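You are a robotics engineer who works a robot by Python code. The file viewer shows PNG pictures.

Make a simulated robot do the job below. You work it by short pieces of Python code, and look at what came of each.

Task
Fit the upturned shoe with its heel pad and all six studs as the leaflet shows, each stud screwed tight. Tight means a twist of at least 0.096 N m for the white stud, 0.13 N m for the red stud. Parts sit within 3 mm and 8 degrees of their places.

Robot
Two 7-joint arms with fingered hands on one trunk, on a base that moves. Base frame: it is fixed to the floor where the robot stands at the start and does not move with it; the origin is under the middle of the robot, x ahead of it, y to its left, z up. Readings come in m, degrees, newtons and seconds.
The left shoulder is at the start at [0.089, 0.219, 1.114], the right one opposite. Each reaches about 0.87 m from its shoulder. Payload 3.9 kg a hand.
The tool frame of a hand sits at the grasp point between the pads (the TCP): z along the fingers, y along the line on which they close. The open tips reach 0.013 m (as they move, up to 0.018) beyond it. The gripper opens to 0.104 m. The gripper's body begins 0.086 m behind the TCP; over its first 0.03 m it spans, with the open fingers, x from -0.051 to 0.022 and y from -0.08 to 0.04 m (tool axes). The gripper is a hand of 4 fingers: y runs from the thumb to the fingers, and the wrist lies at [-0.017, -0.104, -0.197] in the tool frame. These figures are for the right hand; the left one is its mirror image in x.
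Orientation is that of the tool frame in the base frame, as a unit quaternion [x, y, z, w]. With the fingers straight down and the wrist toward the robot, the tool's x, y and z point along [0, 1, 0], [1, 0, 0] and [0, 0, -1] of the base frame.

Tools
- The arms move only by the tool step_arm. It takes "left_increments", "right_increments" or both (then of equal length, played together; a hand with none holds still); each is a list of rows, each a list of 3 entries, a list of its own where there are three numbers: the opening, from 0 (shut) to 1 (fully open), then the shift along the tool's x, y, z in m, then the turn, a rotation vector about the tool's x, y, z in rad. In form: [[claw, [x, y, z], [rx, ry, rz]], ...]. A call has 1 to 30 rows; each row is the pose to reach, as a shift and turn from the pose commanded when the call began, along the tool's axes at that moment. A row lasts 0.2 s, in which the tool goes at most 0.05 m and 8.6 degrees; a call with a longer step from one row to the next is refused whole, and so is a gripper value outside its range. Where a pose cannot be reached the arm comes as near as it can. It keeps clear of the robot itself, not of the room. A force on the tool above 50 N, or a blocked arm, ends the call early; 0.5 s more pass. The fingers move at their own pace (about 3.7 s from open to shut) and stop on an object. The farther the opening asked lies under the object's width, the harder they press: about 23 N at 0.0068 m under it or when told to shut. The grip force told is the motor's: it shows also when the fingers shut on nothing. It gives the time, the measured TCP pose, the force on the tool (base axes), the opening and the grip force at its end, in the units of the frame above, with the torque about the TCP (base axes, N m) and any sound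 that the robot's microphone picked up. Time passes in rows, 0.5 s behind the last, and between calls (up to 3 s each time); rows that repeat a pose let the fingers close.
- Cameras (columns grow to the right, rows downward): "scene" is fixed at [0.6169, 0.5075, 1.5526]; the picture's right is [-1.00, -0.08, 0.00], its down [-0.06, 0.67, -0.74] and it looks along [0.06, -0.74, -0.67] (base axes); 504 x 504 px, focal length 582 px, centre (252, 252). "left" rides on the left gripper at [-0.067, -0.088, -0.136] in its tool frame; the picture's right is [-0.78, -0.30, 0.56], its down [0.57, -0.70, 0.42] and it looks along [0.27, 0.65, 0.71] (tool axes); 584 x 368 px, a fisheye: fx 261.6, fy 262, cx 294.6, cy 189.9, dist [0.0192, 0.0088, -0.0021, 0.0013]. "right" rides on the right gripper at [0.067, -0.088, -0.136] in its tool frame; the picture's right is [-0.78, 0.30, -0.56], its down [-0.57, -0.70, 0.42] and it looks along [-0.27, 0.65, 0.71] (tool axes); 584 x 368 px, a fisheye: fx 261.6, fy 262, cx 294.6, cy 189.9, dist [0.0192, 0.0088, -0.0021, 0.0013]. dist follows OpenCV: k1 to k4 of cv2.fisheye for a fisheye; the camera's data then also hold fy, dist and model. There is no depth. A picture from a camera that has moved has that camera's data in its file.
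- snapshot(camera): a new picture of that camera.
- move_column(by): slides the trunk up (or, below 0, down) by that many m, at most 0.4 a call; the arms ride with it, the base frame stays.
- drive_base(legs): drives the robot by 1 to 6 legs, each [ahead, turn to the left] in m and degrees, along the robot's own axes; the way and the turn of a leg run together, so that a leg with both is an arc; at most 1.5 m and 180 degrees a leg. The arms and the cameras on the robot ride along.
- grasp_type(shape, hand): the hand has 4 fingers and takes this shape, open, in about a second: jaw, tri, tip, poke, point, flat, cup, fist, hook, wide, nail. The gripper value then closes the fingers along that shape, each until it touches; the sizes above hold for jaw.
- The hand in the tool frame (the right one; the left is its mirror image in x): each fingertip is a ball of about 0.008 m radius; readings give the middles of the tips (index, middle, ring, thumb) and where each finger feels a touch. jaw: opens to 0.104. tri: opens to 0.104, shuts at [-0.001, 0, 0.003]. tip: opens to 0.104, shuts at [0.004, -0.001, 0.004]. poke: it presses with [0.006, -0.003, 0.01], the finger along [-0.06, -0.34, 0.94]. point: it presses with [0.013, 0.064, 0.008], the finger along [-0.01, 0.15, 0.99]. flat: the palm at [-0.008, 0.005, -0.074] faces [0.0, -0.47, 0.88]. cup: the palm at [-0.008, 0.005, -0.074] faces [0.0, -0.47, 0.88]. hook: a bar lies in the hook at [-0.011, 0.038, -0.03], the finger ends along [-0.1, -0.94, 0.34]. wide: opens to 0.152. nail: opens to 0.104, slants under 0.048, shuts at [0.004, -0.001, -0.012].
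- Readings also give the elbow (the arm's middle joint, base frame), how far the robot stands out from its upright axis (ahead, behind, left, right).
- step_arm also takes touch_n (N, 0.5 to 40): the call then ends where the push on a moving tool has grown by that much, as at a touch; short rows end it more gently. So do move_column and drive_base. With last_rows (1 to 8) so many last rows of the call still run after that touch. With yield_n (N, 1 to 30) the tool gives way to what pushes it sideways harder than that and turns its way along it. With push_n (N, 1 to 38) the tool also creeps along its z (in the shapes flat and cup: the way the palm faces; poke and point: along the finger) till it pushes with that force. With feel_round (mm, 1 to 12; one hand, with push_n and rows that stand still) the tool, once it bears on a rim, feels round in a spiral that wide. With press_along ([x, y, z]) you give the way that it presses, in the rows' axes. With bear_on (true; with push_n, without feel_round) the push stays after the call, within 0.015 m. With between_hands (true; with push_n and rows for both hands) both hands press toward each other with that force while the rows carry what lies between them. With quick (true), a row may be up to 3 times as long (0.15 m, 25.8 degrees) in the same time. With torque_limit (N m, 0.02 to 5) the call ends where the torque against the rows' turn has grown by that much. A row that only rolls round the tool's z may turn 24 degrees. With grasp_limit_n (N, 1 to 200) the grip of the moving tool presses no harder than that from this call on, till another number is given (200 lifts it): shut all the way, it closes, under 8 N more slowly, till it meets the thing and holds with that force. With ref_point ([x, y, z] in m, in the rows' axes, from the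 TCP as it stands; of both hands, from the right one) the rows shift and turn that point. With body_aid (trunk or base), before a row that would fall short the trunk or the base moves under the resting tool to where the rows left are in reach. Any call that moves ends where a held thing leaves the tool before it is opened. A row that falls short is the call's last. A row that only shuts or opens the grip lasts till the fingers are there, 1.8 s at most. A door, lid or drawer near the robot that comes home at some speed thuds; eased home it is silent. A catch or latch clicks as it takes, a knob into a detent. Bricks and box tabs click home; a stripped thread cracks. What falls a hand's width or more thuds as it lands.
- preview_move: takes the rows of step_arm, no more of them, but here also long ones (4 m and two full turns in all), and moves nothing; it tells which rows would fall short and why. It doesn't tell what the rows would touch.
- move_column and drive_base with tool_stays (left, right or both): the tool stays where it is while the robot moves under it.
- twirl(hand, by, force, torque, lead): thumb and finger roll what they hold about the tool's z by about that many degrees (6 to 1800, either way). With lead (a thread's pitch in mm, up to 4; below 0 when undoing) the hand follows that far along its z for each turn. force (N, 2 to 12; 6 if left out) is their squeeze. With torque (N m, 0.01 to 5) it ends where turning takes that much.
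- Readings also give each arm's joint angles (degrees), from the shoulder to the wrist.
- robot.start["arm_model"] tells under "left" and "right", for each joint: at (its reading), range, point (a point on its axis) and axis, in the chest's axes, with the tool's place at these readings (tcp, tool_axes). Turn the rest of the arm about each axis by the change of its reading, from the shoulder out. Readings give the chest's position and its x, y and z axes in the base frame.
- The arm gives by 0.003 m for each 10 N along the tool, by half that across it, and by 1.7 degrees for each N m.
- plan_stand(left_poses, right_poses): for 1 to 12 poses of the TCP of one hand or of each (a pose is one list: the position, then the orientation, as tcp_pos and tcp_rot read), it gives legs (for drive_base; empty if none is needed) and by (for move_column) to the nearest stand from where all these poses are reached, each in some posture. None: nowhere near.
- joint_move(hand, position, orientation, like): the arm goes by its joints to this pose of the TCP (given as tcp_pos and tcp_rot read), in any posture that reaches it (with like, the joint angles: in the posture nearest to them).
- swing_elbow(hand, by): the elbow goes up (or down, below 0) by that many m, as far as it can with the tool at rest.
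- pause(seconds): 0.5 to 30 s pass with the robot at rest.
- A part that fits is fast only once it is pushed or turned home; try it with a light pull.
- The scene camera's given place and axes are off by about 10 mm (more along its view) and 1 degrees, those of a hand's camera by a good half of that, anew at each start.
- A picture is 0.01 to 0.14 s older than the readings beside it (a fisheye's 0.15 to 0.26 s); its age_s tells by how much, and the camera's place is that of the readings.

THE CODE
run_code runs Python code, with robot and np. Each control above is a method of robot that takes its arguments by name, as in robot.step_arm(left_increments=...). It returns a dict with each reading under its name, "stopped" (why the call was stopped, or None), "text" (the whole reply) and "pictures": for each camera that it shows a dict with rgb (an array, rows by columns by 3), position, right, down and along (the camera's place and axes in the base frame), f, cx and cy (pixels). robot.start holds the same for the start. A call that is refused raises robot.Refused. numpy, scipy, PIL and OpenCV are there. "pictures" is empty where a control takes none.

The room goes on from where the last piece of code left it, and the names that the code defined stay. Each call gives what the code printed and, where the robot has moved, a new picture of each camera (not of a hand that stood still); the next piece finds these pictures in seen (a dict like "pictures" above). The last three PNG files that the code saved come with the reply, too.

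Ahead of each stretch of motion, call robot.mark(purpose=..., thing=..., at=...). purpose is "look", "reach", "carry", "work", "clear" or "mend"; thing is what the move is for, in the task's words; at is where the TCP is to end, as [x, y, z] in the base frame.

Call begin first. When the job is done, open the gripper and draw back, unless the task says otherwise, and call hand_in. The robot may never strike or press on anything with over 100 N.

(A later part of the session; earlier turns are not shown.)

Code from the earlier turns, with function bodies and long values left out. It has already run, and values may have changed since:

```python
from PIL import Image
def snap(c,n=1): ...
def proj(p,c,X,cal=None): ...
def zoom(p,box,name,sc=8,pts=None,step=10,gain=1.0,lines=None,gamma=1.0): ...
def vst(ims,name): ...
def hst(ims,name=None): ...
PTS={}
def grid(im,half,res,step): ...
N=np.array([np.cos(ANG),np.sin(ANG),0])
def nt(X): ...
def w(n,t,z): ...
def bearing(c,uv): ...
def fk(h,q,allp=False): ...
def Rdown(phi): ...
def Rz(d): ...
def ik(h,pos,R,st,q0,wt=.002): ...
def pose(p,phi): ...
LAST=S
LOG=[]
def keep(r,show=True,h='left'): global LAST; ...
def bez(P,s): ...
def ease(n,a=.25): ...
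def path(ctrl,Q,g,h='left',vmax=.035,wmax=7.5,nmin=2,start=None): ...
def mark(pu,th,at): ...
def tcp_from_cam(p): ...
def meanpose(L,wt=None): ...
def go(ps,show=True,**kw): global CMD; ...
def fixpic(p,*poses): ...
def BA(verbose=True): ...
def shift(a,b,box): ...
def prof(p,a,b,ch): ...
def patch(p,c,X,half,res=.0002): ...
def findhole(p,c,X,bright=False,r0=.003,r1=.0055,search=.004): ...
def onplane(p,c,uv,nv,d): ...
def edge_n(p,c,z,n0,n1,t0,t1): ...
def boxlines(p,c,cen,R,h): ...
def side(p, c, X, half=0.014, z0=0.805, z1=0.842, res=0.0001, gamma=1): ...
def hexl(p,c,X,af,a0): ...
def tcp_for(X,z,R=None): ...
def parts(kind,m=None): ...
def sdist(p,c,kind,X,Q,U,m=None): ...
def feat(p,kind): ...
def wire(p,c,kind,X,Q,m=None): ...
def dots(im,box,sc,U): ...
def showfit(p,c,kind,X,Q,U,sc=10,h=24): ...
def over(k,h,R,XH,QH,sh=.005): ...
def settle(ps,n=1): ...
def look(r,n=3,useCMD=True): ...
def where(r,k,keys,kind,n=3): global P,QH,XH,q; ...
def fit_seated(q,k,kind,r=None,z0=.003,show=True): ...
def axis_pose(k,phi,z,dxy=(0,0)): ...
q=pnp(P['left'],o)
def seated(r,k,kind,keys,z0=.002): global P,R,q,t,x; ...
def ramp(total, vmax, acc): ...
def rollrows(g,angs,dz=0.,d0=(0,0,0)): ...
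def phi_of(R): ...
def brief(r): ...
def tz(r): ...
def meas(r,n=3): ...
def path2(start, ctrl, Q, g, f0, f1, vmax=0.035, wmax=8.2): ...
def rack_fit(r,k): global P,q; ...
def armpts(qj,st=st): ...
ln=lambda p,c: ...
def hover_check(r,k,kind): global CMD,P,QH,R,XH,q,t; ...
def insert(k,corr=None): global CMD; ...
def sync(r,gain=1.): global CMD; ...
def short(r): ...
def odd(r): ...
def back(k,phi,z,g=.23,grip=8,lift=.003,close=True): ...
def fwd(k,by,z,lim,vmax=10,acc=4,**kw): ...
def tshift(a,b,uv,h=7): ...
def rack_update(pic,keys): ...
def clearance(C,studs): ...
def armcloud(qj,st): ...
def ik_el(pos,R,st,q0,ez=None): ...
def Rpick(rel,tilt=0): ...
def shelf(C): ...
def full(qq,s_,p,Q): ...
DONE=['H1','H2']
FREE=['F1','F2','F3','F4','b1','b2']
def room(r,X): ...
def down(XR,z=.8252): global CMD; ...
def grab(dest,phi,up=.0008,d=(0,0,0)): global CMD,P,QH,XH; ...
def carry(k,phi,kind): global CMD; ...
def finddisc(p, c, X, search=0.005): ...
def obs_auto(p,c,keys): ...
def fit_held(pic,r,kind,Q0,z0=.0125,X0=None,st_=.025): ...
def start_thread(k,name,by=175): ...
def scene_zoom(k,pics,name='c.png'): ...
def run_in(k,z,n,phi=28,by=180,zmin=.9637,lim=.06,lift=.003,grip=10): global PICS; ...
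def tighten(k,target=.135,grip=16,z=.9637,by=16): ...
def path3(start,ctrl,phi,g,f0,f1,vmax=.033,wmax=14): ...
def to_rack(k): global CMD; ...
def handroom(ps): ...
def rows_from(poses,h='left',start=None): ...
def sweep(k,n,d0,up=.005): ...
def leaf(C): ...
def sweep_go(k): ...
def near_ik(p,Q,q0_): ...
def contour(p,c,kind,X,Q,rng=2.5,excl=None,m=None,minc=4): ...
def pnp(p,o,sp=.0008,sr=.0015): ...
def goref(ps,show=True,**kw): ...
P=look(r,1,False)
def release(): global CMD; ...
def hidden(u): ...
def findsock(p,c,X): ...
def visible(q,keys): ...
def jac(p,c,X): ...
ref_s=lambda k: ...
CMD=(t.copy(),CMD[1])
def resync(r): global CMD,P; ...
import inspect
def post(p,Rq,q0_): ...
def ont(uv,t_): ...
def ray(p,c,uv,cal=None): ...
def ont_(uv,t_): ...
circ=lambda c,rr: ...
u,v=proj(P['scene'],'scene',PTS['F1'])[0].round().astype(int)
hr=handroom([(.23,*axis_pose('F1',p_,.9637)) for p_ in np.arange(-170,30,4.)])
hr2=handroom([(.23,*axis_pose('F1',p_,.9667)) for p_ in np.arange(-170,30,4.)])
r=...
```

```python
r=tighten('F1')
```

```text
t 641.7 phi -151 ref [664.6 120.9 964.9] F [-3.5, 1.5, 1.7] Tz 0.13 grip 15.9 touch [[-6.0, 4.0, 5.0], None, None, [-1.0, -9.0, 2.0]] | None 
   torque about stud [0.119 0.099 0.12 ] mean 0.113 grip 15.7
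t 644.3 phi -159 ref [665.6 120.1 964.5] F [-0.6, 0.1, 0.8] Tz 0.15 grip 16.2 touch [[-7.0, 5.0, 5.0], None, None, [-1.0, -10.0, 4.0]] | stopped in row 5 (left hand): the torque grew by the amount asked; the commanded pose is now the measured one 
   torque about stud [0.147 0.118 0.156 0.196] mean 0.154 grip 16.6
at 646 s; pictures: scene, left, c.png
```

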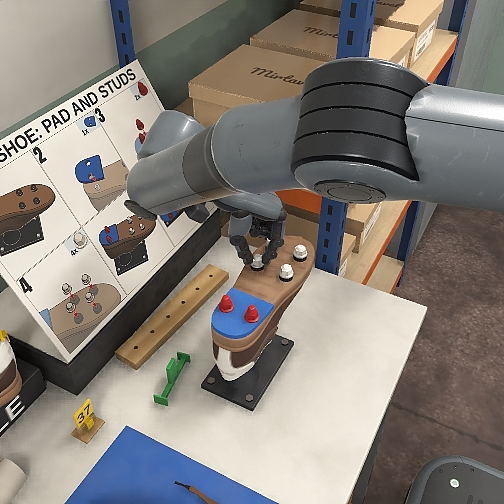

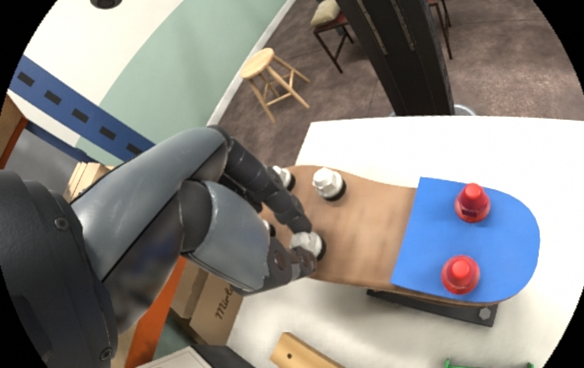

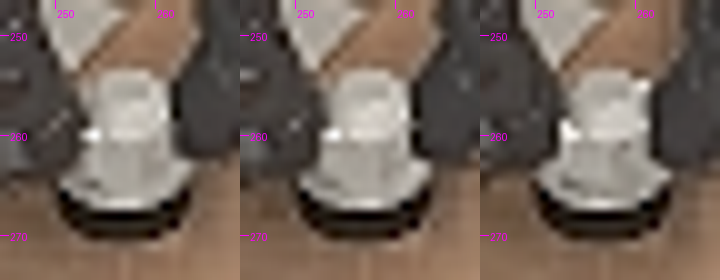

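```python
DONE.append('F1'); FREE.remove('F1')
p_,Q_=CMD; c0=(p_+[0,0,.015],Rdown(phi_of(Q_)))
def retreat(c0,phi1,end):
    t0,R0=c0; p0=phi_of(R0); a_=ramp(phi1-p0,8.3,5); n=len(a_)
    ctrl=[t0+[0,0,.004],t0+[0,0,.03],end+.08*N-[0,0,.02],end]
    ss=np.linspace(0,1,300); Cc=np.array([bez(ctrl,s) for s in ss]); Ll=np.r_[0,np.cumsum(np.linalg.norm(np.diff(Cc,axis=0),axis=1))]
    u=(np.arange(n)+.5)/n; v=np.minimum(np.clip(u/.3,.35,1),np.clip((1-u)/.2,0,1)); e=np.cumsum(v)/v.sum()
    return [(float(.23+.77*np.clip((i+1-4)/(n-4),0,1)),bez(ctrl,np.interp(s*Ll[-1],Ll,ss)),Rdown(p0+b)) for i,(s,b) in enumerate(zip(e,a_))]
for phi1,end in [(-24,w(.50,.17,1.03)),(-24,w(.50,.20,1.01)),(-60,w(.50,.17,1.03)),(-90,w(.50,.15,1.04))]:
    ps=retreat(c0,phi1,end); pv=robot.preview_move(left_increments=rows_from([(.23,*c0)]+ps,start=CMD))['text']
    print(phi1,len(ps),handroom(ps),pv[:300].split('\nleft f')[0])
print(nt(np.array(LAST['right_tcp_pos'])))
```

```text
-24 18 (0.014, 'F1') left hand would fall short: row 14, 15, 16, 17, 18, 19 (row 14: joint 3, 7 at its end (1 is at the shoulder); short by 0.014 m and 8.0 degrees; another posture of the arm reaches the last pose; with body_aid the robot looks for a place from which the rows are in reach)
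-24 18 (0.014, 'F1') left hand would fall short: row 14, 15, 16, 17, 18, 19 (row 14: joint 3, 7 at its end (1 is at the shoulder); short by 0.01 m and 6.0 degrees; another posture of the arm reaches the last pose; with body_aid the robot looks for a place from which the rows are in reach)
-60 13 (0.015, 'F1') every row is in reach
-90 10 (0.016, 'F1') every row is in reach
[ 0.46498377 -0.24611951  1.3106    ]
at 646 s; pictures: scene
```

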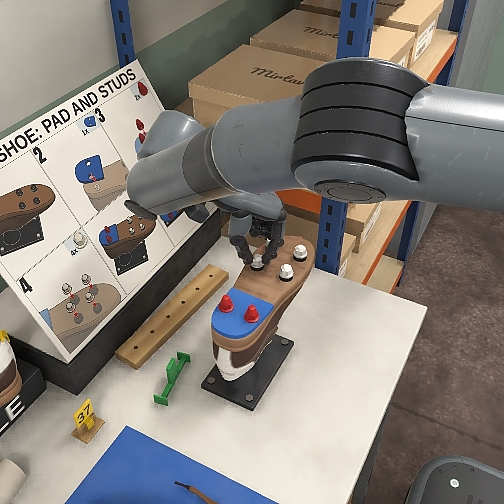

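```python
sync(LAST,.6); p_,Q_=CMD; Q_=Rdown(phi_of(Q_)); end=w(.50,.15,1.05)
ps=[(.23,p_+[0,0,z],Q_) for z in (.0005,.003,.015)]+retreat((p_+[0,0,.015],Q_),-80,end); ps+=[ps[-1]]
pv=robot.preview_move(left_increments=rows_from(ps,start=CMD))['text']; print(len(ps),pv[:100])
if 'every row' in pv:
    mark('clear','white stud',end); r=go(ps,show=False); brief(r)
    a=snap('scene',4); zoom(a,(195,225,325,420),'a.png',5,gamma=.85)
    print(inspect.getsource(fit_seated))
```

```text
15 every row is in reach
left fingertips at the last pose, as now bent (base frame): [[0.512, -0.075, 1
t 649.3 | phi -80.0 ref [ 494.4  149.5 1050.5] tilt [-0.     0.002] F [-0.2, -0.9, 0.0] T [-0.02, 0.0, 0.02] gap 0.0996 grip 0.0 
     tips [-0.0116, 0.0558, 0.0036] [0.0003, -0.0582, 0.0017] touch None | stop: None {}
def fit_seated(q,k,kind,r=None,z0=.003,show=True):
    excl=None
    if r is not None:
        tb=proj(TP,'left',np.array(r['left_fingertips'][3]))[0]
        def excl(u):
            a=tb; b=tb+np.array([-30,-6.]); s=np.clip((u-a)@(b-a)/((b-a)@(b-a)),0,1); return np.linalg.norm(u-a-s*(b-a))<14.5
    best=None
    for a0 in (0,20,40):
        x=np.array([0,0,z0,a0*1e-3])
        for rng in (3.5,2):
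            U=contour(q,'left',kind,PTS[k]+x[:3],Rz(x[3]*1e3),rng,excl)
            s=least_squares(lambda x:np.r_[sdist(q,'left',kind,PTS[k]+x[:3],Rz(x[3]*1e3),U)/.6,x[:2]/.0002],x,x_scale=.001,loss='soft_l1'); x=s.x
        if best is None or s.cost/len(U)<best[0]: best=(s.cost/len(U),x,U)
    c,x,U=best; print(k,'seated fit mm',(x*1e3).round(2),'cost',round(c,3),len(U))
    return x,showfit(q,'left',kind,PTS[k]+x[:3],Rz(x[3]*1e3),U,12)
at 649 s; pictures: scene, left, a.png
```

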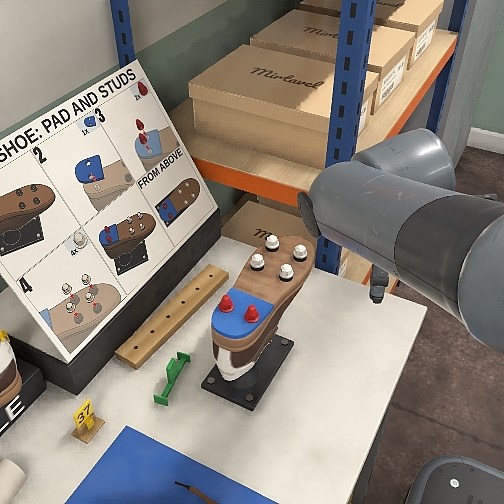

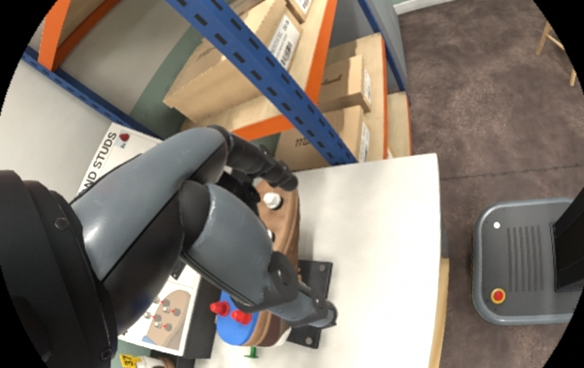

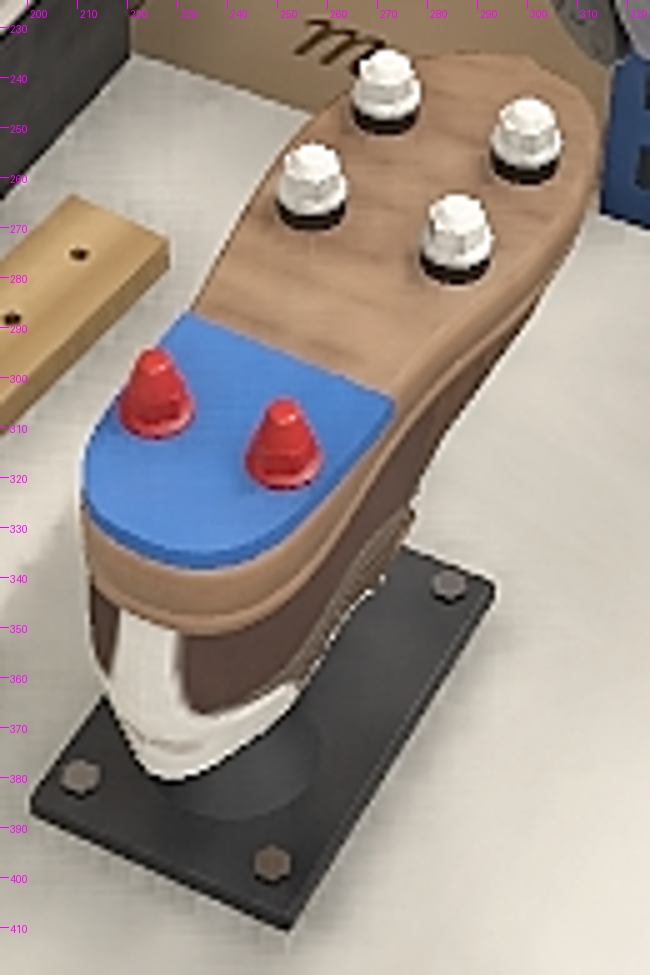

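```python
ims=[]
for k in ['H1','H2','F1','F2','F3','F4']:
    kind='R' if k[0]=='H' else 'W'
    ims.append(showfit(a,'scene',kind,PTS[k],np.eye(3),[],9,14))
hst(ims,'a.png')
hst([Image.fromarray(robot.start['pictures']['scene']['rgb']),Image.fromarray(np.asarray(a['rgb']).astype(np.uint8))],'b.png')
print([l['text'][l['text'].lower().find('sound')-20:][:120] for l in LOG if any(s in l['text'].lower() for s in ('crack','thud','heard','sound'))])
```

```text
[]
at 649 s; pictures: a.png, b.png
```

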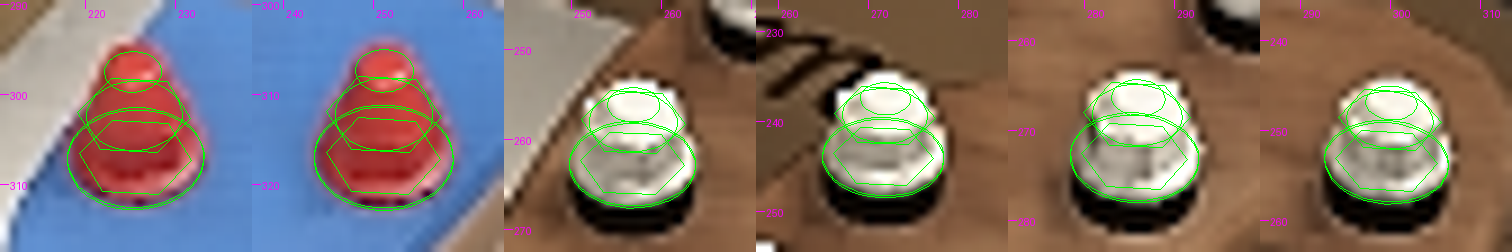

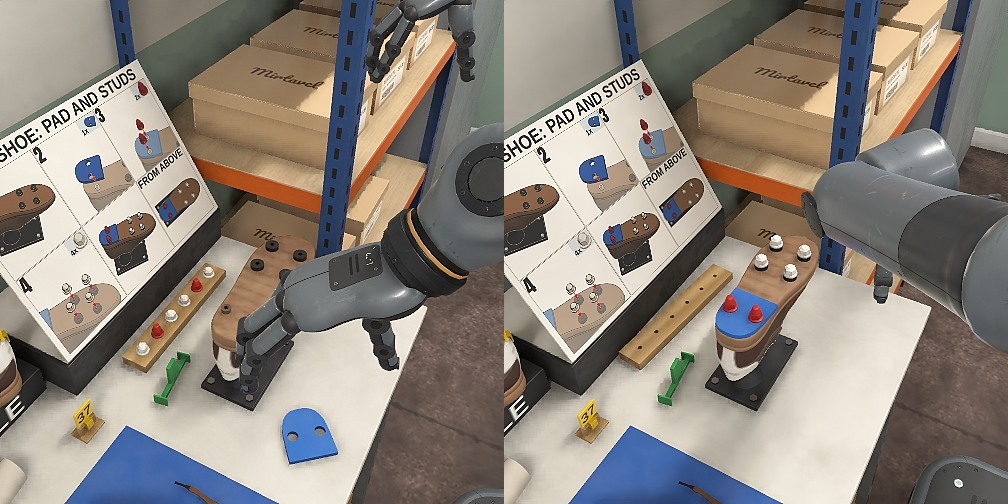

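Request:
hand_in()

```text
Handed in.
```

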